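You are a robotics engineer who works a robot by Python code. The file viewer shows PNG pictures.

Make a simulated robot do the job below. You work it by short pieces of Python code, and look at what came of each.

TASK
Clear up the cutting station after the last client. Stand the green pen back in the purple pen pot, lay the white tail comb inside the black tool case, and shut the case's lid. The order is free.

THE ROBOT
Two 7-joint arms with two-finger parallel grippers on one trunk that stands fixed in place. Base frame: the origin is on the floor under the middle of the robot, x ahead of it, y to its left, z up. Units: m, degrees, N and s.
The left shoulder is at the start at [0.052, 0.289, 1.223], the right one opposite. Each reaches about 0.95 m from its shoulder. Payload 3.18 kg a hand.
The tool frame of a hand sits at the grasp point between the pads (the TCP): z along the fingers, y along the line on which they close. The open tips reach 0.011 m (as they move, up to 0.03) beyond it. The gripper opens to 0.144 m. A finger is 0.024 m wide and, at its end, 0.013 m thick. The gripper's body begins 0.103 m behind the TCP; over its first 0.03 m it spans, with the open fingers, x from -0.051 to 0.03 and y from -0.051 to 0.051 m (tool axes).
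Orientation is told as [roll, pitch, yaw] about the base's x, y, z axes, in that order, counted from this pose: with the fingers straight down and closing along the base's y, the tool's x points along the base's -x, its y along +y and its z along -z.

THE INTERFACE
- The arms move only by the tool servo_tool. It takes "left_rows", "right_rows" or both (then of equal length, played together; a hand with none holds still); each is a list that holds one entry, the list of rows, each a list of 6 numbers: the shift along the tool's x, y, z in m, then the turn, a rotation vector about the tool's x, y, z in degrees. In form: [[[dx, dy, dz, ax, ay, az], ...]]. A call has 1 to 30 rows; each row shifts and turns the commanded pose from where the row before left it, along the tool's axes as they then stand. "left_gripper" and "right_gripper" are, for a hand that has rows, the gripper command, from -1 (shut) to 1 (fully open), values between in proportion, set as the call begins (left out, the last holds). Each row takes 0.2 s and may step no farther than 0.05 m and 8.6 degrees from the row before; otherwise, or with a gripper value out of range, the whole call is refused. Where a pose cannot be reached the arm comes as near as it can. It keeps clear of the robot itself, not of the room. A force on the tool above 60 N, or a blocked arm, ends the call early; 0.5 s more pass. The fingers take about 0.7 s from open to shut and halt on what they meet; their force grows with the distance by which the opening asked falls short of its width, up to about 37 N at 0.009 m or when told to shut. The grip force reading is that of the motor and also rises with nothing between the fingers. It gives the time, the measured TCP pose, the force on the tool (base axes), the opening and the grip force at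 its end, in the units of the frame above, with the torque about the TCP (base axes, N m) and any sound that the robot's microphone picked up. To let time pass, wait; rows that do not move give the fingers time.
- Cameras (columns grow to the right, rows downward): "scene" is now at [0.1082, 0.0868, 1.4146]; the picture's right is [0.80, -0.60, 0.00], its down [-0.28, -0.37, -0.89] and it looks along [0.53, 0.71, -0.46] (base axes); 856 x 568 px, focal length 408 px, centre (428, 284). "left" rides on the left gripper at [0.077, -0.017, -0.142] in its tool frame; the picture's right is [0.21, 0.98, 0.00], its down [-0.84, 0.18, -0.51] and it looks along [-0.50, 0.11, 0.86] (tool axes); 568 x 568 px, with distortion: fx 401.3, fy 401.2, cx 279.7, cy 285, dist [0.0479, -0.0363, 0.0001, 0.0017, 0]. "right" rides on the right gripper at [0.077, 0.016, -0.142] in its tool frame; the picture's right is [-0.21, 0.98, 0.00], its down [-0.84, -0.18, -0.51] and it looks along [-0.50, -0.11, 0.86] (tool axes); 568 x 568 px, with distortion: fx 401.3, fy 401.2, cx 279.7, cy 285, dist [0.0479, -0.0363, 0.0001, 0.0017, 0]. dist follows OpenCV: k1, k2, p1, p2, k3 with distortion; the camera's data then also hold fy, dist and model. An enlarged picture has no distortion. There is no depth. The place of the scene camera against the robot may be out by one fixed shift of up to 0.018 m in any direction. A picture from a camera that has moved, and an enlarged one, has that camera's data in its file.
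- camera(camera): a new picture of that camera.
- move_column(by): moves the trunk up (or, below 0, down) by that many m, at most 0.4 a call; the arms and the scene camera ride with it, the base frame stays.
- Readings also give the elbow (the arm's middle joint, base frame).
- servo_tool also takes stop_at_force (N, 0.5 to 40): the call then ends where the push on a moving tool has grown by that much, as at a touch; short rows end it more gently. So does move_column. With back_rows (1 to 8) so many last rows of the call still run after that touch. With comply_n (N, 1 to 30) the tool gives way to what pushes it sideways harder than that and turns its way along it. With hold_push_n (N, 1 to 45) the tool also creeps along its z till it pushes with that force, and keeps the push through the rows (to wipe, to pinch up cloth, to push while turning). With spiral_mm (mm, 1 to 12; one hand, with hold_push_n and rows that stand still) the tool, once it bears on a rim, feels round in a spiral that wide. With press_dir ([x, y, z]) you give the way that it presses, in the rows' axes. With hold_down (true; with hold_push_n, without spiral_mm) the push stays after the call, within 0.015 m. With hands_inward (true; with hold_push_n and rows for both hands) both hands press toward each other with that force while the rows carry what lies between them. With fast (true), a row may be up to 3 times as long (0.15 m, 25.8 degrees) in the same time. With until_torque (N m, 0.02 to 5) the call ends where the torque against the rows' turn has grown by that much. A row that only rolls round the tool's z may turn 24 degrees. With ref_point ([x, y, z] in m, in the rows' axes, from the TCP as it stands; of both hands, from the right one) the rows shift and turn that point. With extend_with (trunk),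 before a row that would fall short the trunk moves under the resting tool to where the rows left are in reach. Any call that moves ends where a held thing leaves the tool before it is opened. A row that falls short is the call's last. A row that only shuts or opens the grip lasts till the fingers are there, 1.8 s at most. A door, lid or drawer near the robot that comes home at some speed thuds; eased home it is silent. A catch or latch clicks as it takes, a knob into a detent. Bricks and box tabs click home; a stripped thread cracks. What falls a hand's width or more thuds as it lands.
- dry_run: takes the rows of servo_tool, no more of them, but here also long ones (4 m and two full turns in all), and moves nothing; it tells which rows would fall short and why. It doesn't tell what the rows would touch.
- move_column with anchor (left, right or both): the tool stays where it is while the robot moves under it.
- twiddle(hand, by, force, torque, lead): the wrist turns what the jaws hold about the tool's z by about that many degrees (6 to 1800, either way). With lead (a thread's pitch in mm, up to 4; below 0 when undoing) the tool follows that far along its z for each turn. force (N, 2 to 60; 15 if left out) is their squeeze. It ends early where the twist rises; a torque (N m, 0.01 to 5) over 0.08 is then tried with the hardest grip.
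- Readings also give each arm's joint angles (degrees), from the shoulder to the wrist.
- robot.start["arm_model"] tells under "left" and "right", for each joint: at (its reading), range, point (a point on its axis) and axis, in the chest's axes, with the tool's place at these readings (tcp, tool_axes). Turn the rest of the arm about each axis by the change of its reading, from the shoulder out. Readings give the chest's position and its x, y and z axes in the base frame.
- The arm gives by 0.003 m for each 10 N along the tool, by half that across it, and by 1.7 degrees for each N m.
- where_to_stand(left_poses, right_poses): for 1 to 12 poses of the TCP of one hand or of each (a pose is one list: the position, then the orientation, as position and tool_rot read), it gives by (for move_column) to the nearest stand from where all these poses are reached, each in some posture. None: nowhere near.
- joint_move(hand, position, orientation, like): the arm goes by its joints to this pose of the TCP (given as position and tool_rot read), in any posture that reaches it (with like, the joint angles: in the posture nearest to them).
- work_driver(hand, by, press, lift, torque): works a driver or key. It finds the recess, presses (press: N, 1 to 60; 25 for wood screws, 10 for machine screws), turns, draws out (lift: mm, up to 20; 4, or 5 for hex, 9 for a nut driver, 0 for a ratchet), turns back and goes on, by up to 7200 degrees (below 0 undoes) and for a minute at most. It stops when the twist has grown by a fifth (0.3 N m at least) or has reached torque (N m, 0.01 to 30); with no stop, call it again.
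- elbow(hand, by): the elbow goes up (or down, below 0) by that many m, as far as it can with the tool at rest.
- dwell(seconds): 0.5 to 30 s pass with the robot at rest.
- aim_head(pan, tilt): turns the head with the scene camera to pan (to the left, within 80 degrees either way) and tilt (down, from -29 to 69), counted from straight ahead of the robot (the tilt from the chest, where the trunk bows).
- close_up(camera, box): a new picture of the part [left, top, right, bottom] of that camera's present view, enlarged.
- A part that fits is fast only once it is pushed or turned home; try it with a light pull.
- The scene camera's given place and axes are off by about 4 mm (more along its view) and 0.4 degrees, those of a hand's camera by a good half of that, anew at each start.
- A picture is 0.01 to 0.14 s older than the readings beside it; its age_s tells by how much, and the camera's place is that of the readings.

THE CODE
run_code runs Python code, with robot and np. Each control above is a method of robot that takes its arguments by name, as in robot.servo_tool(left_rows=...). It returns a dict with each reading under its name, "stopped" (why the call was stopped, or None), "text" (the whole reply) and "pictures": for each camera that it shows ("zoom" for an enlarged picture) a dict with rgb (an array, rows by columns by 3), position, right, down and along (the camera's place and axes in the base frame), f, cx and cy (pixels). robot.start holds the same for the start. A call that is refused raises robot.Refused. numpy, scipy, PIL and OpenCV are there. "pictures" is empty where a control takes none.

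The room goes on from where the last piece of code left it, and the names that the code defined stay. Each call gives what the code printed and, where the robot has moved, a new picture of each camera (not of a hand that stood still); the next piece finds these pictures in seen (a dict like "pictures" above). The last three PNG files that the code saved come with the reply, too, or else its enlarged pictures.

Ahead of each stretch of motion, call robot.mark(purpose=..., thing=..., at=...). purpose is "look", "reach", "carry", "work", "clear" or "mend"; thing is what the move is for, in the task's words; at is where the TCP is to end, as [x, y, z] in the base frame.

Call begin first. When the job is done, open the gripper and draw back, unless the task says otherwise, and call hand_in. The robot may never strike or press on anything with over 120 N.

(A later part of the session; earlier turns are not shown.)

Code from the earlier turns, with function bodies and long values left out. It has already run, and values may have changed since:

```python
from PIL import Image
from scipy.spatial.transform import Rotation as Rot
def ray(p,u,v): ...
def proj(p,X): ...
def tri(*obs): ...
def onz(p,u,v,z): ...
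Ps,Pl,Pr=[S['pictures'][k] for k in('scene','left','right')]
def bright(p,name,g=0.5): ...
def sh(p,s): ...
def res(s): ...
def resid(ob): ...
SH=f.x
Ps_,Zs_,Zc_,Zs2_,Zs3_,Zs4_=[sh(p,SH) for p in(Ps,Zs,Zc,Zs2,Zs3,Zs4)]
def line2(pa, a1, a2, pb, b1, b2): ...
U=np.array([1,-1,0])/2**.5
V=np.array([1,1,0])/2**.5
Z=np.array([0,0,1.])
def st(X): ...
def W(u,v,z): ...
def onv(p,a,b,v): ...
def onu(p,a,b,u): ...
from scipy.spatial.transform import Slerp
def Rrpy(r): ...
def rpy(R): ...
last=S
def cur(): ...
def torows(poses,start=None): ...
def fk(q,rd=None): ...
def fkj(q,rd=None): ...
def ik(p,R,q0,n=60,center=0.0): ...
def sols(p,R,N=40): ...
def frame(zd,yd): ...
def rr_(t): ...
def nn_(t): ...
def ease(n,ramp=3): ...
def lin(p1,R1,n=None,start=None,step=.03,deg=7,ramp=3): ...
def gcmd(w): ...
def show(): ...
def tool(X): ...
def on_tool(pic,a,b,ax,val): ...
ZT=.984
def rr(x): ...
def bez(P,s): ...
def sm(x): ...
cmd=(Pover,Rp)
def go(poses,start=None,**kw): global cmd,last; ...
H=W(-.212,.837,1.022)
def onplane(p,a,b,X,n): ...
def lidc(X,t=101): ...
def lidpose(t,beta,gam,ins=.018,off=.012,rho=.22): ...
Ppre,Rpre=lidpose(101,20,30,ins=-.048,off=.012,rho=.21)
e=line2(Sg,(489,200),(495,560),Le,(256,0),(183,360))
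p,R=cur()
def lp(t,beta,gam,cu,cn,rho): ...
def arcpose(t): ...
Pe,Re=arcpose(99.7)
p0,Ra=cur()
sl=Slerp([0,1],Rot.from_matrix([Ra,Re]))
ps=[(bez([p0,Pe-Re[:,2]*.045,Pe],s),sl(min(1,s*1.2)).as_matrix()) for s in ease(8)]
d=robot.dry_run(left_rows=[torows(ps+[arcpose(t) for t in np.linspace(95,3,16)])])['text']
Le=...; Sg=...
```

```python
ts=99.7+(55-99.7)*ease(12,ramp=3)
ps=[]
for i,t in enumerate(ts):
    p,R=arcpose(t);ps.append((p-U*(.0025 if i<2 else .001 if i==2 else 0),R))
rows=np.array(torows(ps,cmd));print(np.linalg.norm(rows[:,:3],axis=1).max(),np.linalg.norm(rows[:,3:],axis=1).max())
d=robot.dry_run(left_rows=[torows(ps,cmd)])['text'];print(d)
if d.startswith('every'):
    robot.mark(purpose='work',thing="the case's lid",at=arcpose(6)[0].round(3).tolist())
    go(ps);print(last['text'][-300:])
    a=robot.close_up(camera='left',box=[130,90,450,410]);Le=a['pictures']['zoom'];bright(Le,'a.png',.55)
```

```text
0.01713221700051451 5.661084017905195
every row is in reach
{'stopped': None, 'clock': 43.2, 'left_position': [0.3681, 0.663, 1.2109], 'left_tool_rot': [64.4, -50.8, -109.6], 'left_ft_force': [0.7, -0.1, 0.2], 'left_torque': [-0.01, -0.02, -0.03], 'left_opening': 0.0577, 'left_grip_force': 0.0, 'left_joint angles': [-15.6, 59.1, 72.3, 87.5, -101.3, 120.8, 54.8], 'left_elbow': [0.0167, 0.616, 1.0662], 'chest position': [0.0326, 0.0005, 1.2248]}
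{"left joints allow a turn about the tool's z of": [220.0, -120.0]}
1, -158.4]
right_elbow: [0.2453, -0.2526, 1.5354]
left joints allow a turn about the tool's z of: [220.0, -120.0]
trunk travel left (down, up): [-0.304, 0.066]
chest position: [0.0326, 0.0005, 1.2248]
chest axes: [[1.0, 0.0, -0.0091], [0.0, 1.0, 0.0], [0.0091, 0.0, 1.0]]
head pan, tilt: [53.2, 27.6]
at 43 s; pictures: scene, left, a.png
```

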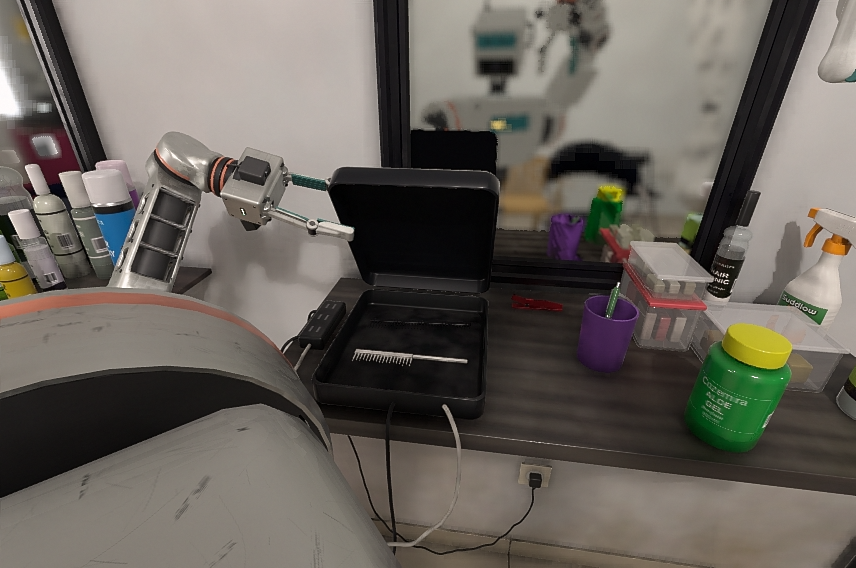

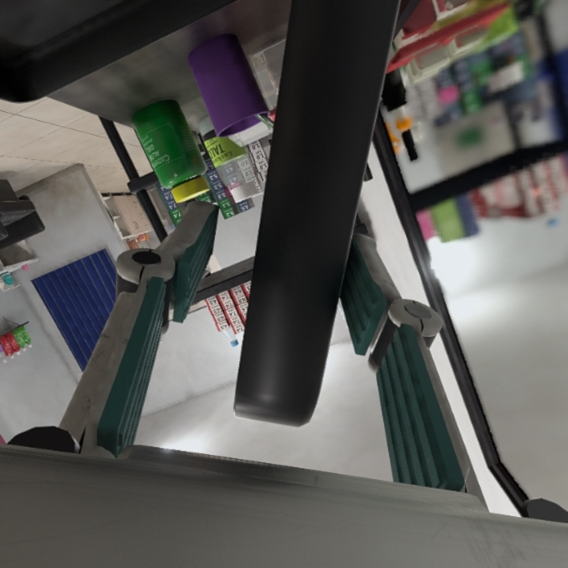

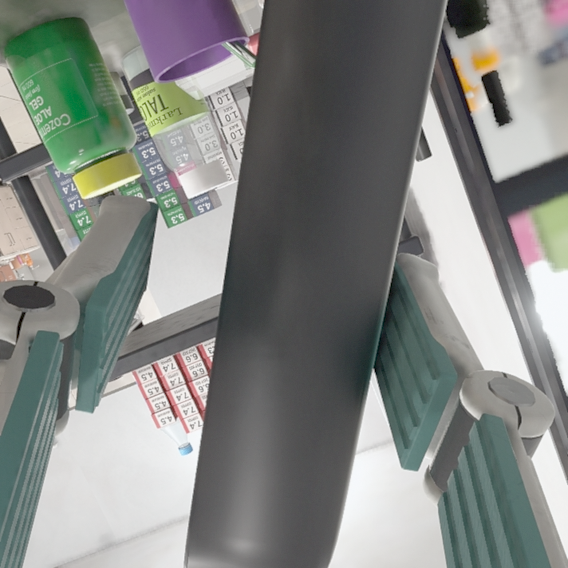

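```python
q=np.array([-19.0, 92.8, 41.8, 47.0, -82.9, 110.1, 86.4])
for t in np.linspace(99,55,23):
    q,e,pts=ik(*arcpose(t),q)
print('min-norm check',q.round(0),st(pts[3]),'actual',st(last['left_elbow']))
q=np.array(last['left_joint angles'])
for i,t in enumerate(np.linspace(55,-5,31)):
    q,e,pts=ik(*arcpose(t),q)
    if i%5==0: print(t,q.round(0),round(e,4),st(pts[3]),st(pts[4]),st(pts[5]))
print('self-motion at the end')
p,R=arcpose(3);q0=ik(p,R,q)[0]
for sgn in(1,-1):
    q=q0.copy();prev=None
    for k in range(60):
        J=fkj(q)[3];n=np.linalg.svd(J)[2][-1]
        n=n*np.sign(n@prev) if prev is not None else n*sgn*np.sign(n[0]);prev=n
        q,e,pts=ik(p,R,q+n*2)
        if k%10==9: print(sgn,q.round(0),round(e,4),st(pts[3]))
print('counter left end',st(onz(Pl,410,0,ZT)),st(onz(Pl,510,259,ZT)),'front',st(onz(Zs4_,500,423,ZT)))
```

```text
min-norm check [ -15.   59.   73.   88. -102.  121.   55.] [-0.4234  0.4477  1.0653] actual [-0.4238  0.4474  1.0662]
55.0 [ -16.   59.   73.   88. -101.  121.   55.] 0.0 [-0.424   0.4472  1.0658] [-0.4476  0.5406  1.123 ] [-0.4506  0.7072  1.2793]
45.0 [ -19.   56.   74.   91. -100.  124.   41.] 0.0001 [-0.4296  0.4308  1.0548] [-0.4509  0.5256  1.1105] [-0.4482  0.6958  1.2629]
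35.0 [ -24.   54.   74.   94. -100.  126.   28.] 0.0001 [-0.4376  0.4139  1.0495] [-0.4546  0.5107  1.1033] [-0.4414  0.6854  1.2499]
25.0 [ -28.   53.   75.   98. -102.  127.   16.] 0.0001 [-0.4466  0.3968  1.0476] [-0.4576  0.4956  1.0994] [-0.4305  0.6741  1.2394]
15.0 [ -33.   51.   74.  103. -104.  126.    6.] 0.0001 [-0.4549  0.38    1.0469] [-0.4587  0.4802  1.0967] [-0.4156  0.6608  1.2299]
5.0 [ -36.   48.   74.  108. -108.  123.   -1.] 0.0001 [-0.4603  0.3614  1.0423] [-0.457   0.4626  1.0903] [-0.3989  0.6432  1.2176]
-5.0 [ -36.   41.   73.  113. -110.  117.   -8.] 0.0002 [-0.4526  0.3249  1.0123] [-0.4514  0.4275  1.0571] [-0.3989  0.6121  1.1811]
self-motion at the end
1 [ -26.   45.   72.  109. -120.  134.   -7.] 0.0001 [-0.432   0.369   1.0075]
1 [ -18.   43.   72.  109. -132.  146.  -14.] 0.0 [-0.4067  0.3831  0.9878]
1 [ -12.   41.   71.  109. -145.  157.  -22.] 0.0001 [-0.3866  0.3945  0.9757]
1 [ -10.   41.   71.  109. -154.  166.  -30.] 0.0002 [-0.376   0.4005  0.9704]
1 [ -10.   41.   71.  109. -153.  165.  -29.] 0.0002 [-0.3771  0.3999  0.971 ]
1 [ -10.   41.   71.  109. -153.  165.  -29.] 0.0002 [-0.3771  0.3999  0.971 ]
-1 [-47.  49.  76. 109. -97. 111.  -0.] 0.0001 [-0.4845  0.3405  1.0729]
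-1 [-60.  51.  79. 109. -86. 100.   0.] 0.0001 [-0.5047  0.3302  1.1164]
-1 [-67.  52.  81. 109. -80.  95.  -1.] 0.0002 [-0.5134  0.3261  1.144 ]
-1 [-67.  52.  81. 109. -80.  95.  -1.] 0.0002 [-0.5134  0.3261  1.144 ]
-1 [-67.  52.  81. 109. -80.  95.  -1.] 0.0002 [-0.5134  0.3261  1.144 ]
-1 [-67.  52.  81. 109. -80.  95.  -1.] 0.0002 [-0.5134  0.3261  1.144 ]
counter left end [-0.3094  0.5533  0.984 ] [-0.3062  0.9504  0.984 ] front [-0.0487  0.5326  0.984 ]
at 43 s; pictures: none, as the robot has not moved
```

```python
from scipy.interpolate import PchipInterpolator as PC
UT=np.array([0,.029,.028])
p,R=cmd;print(lidc(p+R@UT,57.7))
bt=PC([0,7,14,25,57.7],[-42,-37,-24,-15,-3]);c0=lidc(p+R@UT,57.7)
def arc2(t):
    _,R=lp(t-2.7*np.clip(t/57.7,0,1),float(bt(max(t,0)))-2*np.clip(t/57.7,0,1),np.interp(t,[6,57.7],[0,15.7]),0,0,0)
    X=H+np.interp(t,[0,57.7],[.032,c0[0]])*U+c0[1]*rr_(t)+c0[2]*nn_(t)
    return X-R@UT,R
ts=[56.5,53.5,49,44,39,34,29,24.5,20.5,17,14,11.5,9,7,5,3.2,1.8,1.0]
ps=[arc2(t) for t in ts]
for t,(p,R) in zip(ts,ps): print(t,'low tip',lidc(p+R@[0,-.029,.028],0),'low back',lidc(p+R@[0,-.042,.028],0),'vs lid',lidc(p+R@[0,-.029,.028],t)[[0,2]])
rows=np.array(torows(ps,cmd));print(np.linalg.norm(rows[:,:3],axis=1).round(3),np.linalg.norm(rows[:,3:],axis=1).round(1))
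d=robot.dry_run(left_rows=[torows(ps+[arc2(-2)],cmd)])['text'];print(d)
ok=all(lidc(p+R@[0,-.042,.028],0)[2]>.004 or lidc(p+R@[0,-.029,.028],0)[0]<-.002 for p,R in ps)
print(ok)
if d.startswith('every') and ok:
    robot.mark(purpose='work',thing="the case's lid",at=arc2(0)[0].round(3).tolist())
    go(ps)
    if last['left_ft_force'][2]<4 and last['stopped'] is None:
        p,R=cmd
        go([(p-Z*.0012*i,R) for i in range(1,11)],stop_at_force=5)
    print(last['text'])
    a=robot.close_up(camera='left',box=[60,60,460,460]);Le=a['pictures']['zoom'];bright(Le,'a.png',.5)
    a=robot.close_up(camera='scene',box=[290,290,510,436]);Sg=sh(a['pictures']['zoom'],SH);bright(Sg,'b.png',.55)
```

```text
[0.0315 0.2117 0.0369]
56.5 low tip [0.0264 0.1328 0.1628] low back [0.0253 0.1432 0.1552] vs lid [ 0.0264 -0.0208]
53.5 low tip [0.0262 0.1412 0.1558] low back [0.025  0.1512 0.1476] vs lid [ 0.0262 -0.0208]
49 low tip [0.0255 0.153  0.1444] low back [0.0241 0.1625 0.1355] vs lid [ 0.0255 -0.0208]
44 low tip [0.0241 0.1651 0.1308] low back [0.0224 0.1737 0.1212] vs lid [ 0.0241 -0.0206]
39 low tip [0.0223 0.1759 0.1163] low back [0.0202 0.1837 0.106 ] vs lid [ 0.0223 -0.0203]
34 low tip [0.0202 0.1854 0.101 ] low back [0.0176 0.1922 0.0902] vs lid [ 0.0202 -0.02  ]
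29 low tip [0.0179 0.1934 0.085 ] low back [0.0147 0.1993 0.0738] vs lid [ 0.0179 -0.0194]
24.5 low tip [0.0157 0.1994 0.0702] low back [0.0121 0.2044 0.0587] vs lid [ 0.0157 -0.0188]
20.5 low tip [0.0133 0.2038 0.0569] low back [0.0092 0.2079 0.0453] vs lid [ 0.0133 -0.0181]
17 low tip [0.0107 0.2067 0.0453] low back [0.0059 0.2101 0.0337] vs lid [ 0.0107 -0.0171]
14 low tip [0.0078 0.2087 0.0356] low back [0.0024 0.2114 0.0241] vs lid [ 0.0078 -0.0159]
11.5 low tip [0.004  0.2098 0.0284] low back [-0.0023  0.2119  0.0173] vs lid [ 0.004  -0.0139]
9 low tip [-0.0006  0.2105  0.0221] low back [-0.0079  0.2121  0.0114] vs lid [-0.0006 -0.0111]
7 low tip [-0.0032  0.211   0.0165] low back [-0.011   0.2122  0.0063] vs lid [-0.0032 -0.0093]
5 low tip [-0.0047  0.2114  0.0104] low back [-0.0129  0.2123  0.0003] vs lid [-0.0047 -0.0081]
3.2 low tip [-0.0058  0.2117  0.0047] low back [-0.0142  0.2122 -0.0052] vs lid [-0.0058 -0.0072]
1.8 low tip [-0.0064  0.2117  0.0001] low back [-0.015   0.212  -0.0097] vs lid [-0.0064 -0.0066]
1.0 low tip [-0.0067  0.2117 -0.0027] low back [-0.0153  0.2119 -0.0124] vs lid [-0.0067 -0.0064]
[0.005 0.011 0.017 0.018 0.018 0.018 0.017 0.015 0.013 0.011 0.009 0.007
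 0.006 0.005 0.006 0.006 0.005 0.003] [1.2 2.9 4.4 5.  5.1 5.2 5.3 4.7 4.4 4.2 4.1 4.8 5.7 3.5 2.6 2.3 1.6 0.8]
every row is in reach
True
{'stopped': None, 'clock': 47.2, 'left_position': [0.2877, 0.5987, 1.0598], 'left_tool_rot': [48.4, -1.1, -134.9], 'left_ft_force': [-0.1, 0.5, 0.0], 'left_torque': [-0.01, 0.02, 0.03], 'left_opening': 0.0577, 'left_grip_force': 0.1, 'left_joint angles': [-41.5, 48.0, 77.6, 109.5, -110.5, 123.3, -5.6], 'left_elbow': [-0.0918, 0.5775, 1.0561], 'chest position': [0.032, -0.0001, 1.2245]}
{"left joints allow a turn about the tool's z of": [170.0, -200.0], 'heard': 'thud'}
{'stopped': "stopped in row 7 (left hand): the force on the tool changed by as much as was asked; the commanded pose now lies on the row's line, as far along as the tool got", 'clock': 49.1, 'left_position': [0.287, 0.5981, 1.0552], 'left_tool_rot': [48.5, -0.9, -134.9], 'left_ft_force': [0.0, -0.2, 1.4], 'left_torque': [-0.05, -0.1, 0.04], 'left_opening': 0.0577, 'left_grip_force': 0.8, 'left_joint angles': [-41.5, 47.6, 77.2, 109.3, -110.5, 122.9, -6.1], 'left_elbow': [-0.0945, 0.5768, 1.0556], 'chest position': [0.0321, -0.0002, 1.2244]}
{"left joints allow a turn about the tool's z of": [170.0, -200.0], 'stopped in row 7 (left hand)': "the force on the tool changed by as much as was asked; the commanded pose now lies on the row's line, as far along as the tool got"}
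clock: 49.1
left_position: [0.287, 0.5981, 1.0552]
left_tool_rot: [48.5, -0.9, -134.9]
left_ft_force: [0.0, -0.2, 1.4]
left_torque: [-0.05, -0.1, 0.04]
left_opening: 0.0577
left_grip_force: 0.8
left_joint angles: [-41.5, 47.6, 77.2, 109.3, -110.5, 122.9, -6.1]
left_elbow: [-0.0945, 0.5768, 1.0556]
right_position: [0.3408, 0.0449, 1.4159]
right_tool_rot: [0.1, 0.0, -0.1]
right_ft_force: [-0.9, 0.3, 1.0]
right_torque: [0.03, 0.01, 0.01]
right_opening: 0.1438
right_grip_force: 0.1
right_joint angles: [148.6, -1.1, -91.8, 65.0, -88.1, 140.3, -158.7]
right_elbow: [0.2458, -0.2525, 1.5323]
left joints allow a turn about the tool's z of: [170.0, -200.0]
trunk travel left (down, up): [-0.304, 0.066]
chest position: [0.0321, -0.0002, 1.2244]
chest axes: [[1.0, 0.0, -0.0096], [0.0, 1.0, 0.0001], [0.0096, -0.0001, 1.0]]
head pan, tilt: [53.2, 27.6]
stopped in row 7 (left hand): the force on the tool changed by as much as was asked; the commanded pose now lies on the row's line, as far along as the tool got
at 49 s; pictures: scene, left, a.png, b.png
```

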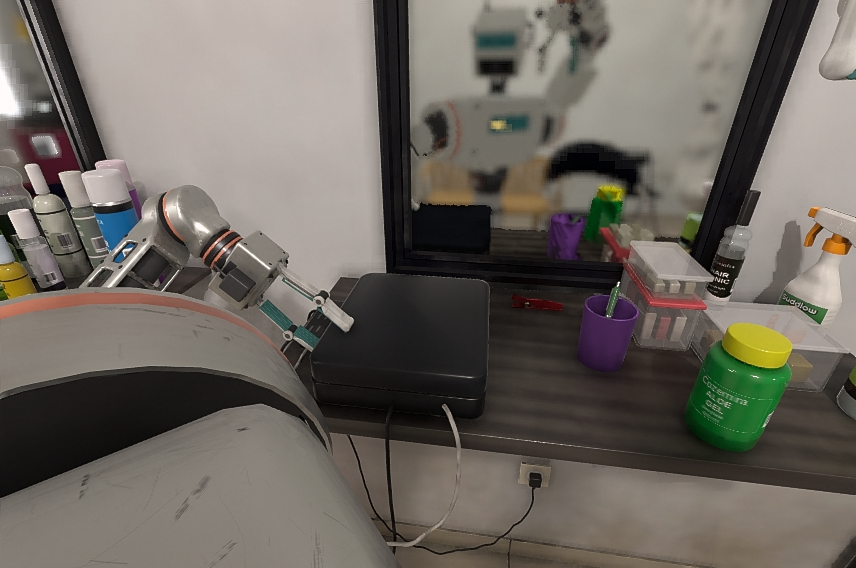

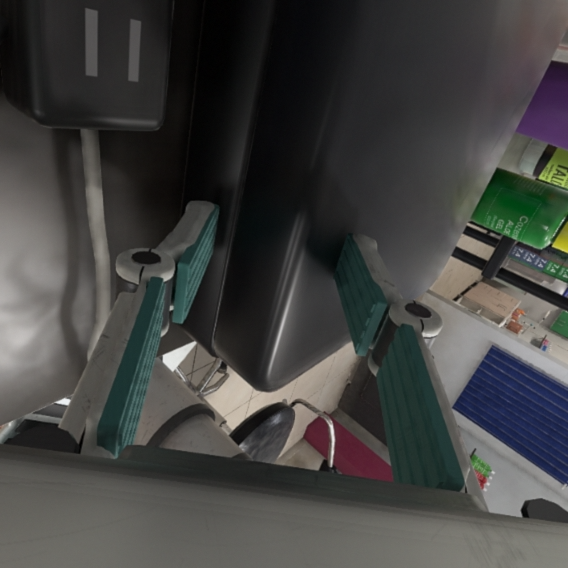

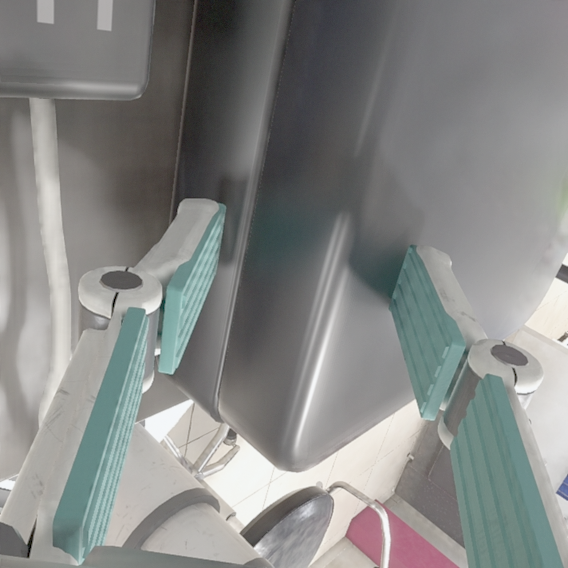

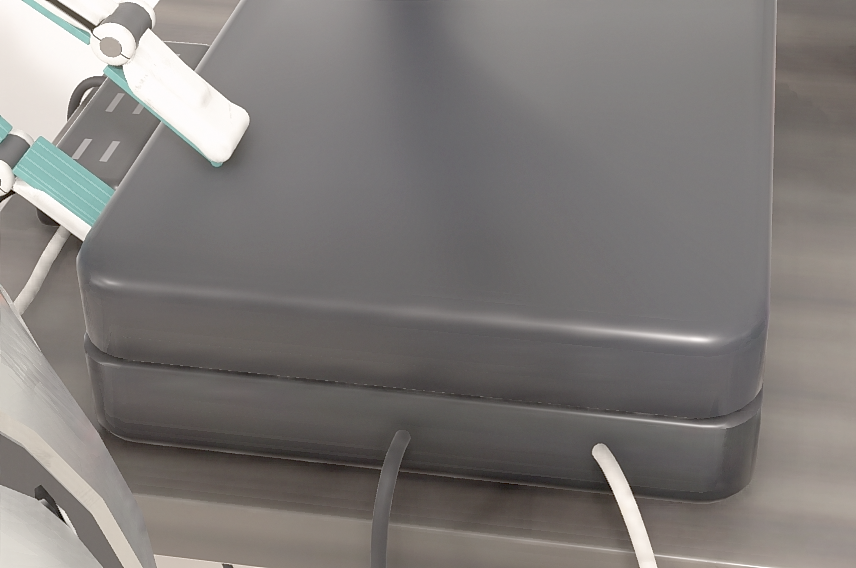

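```python
p,R=cmd;Pf=p+Z*.12-U*.05
ps=lin(Pf,R,n=7,start=cmd)
d=robot.dry_run(left_rows=[torows(ps,cmd)])['text'];print(d)
if d.startswith('every'):
    robot.mark(purpose='clear',thing="the case's lid",at=Pf.round(3).tolist())
    go(ps)
    a=robot.close_up(camera='scene',box=[300,330,500,440]);bright(a['pictures']['zoom'],'a.png',.55)
    a=robot.close_up(camera='scene',box=[480,270,700,440]);bright(a['pictures']['zoom'],'b.png',1)
    n=robot.camera(camera='scene')['pictures']['scene']
    Image.fromarray(((n['rgb'].astype(float)+Ps['rgb'])/2).astype(np.uint8)).save('c.png')
```

```text
every row is in reach
{'stopped': None, 'clock': 51.1, 'left_position': [0.2532, 0.6329, 1.1749], 'left_tool_rot': [48.1, -1.2, -134.9], 'left_ft_force': [-0.1, -0.3, -0.1], 'left_torque': [0.0, 0.0, -0.01], 'left_opening': 0.0577, 'left_grip_force': 0.0, 'left_joint angles': [-52.5, 57.6, 98.1, 100.1, -109.1, 137.6, -10.4], 'left_elbow': [-0.0882, 0.614, 1.1302], 'chest position': [0.0321, -0.0001, 1.2245]}
{"left joints allow a turn about the tool's z of": [160.0, -190.0]}
at 51 s; pictures: scene, left, a.png, b.png, c.png
```

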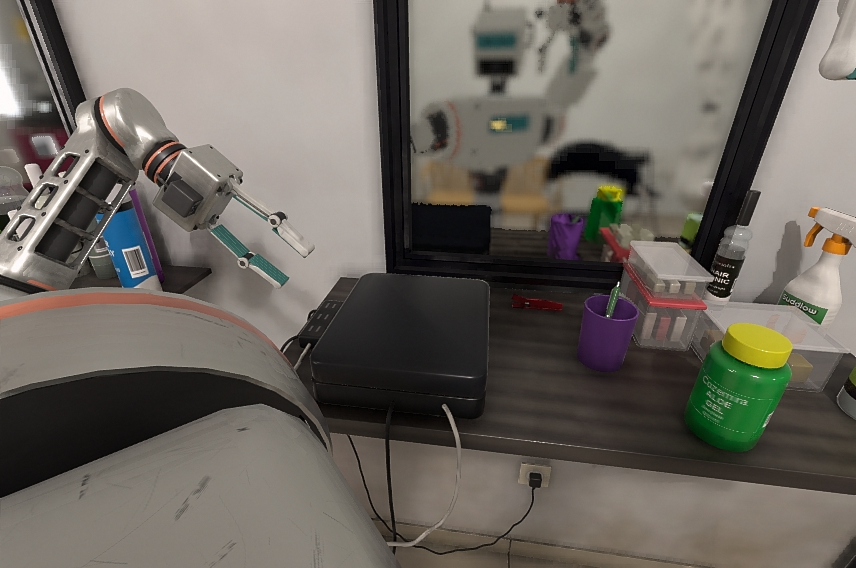

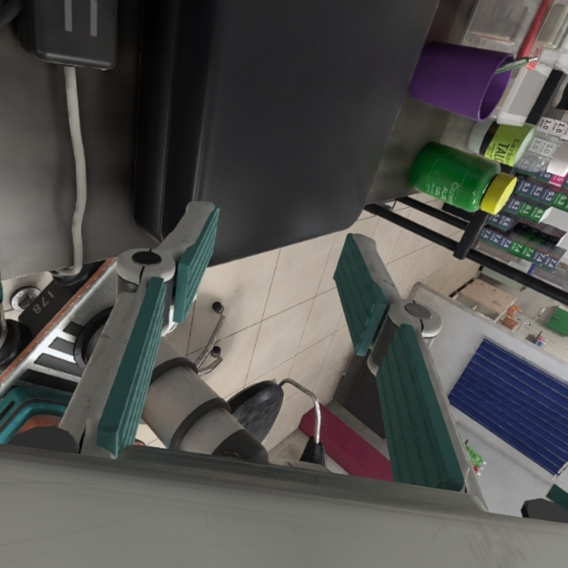

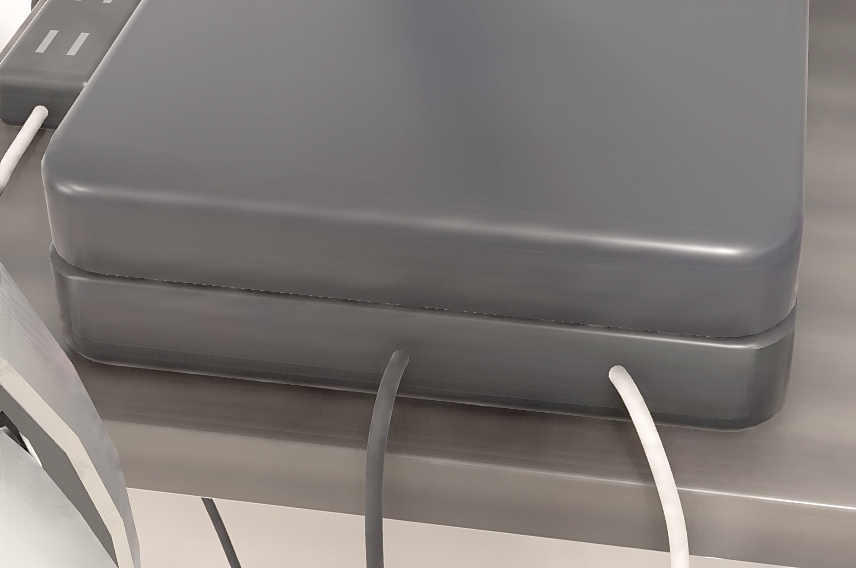

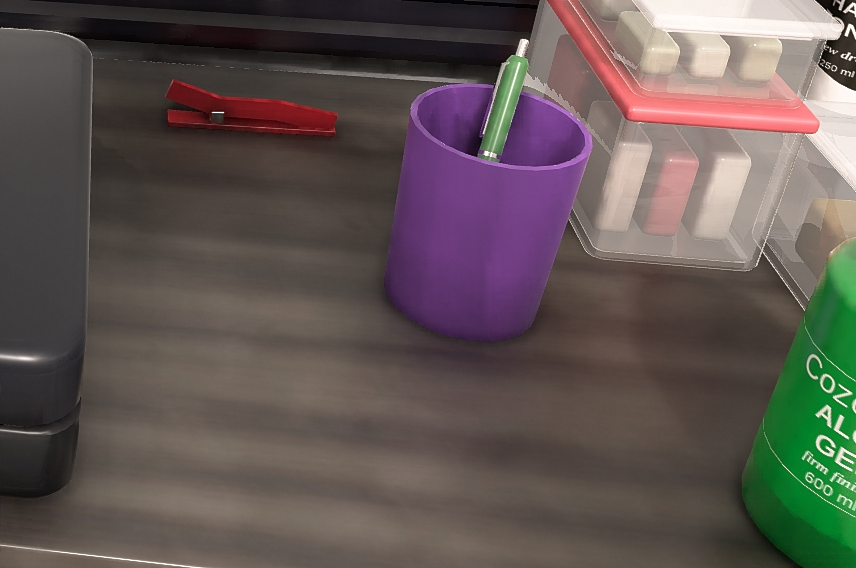

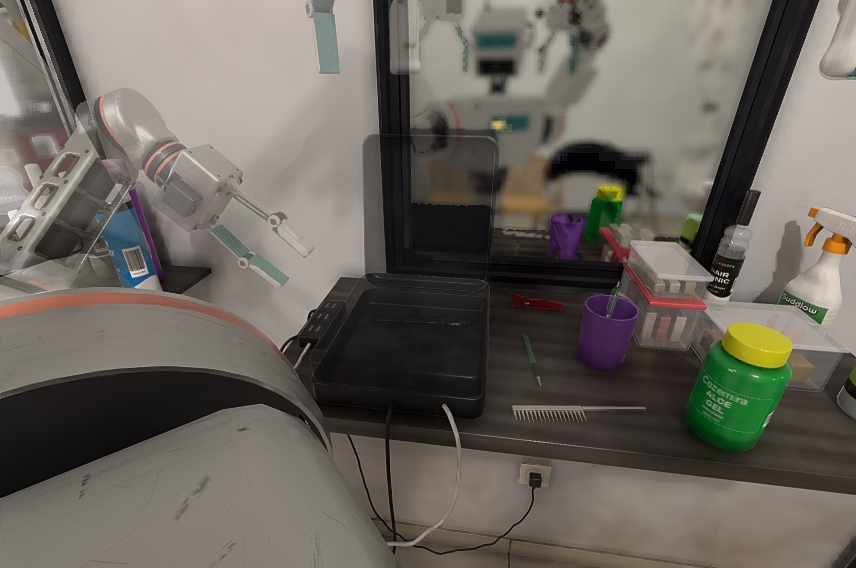

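Request:
hand_in()

```text
Handed in.
```

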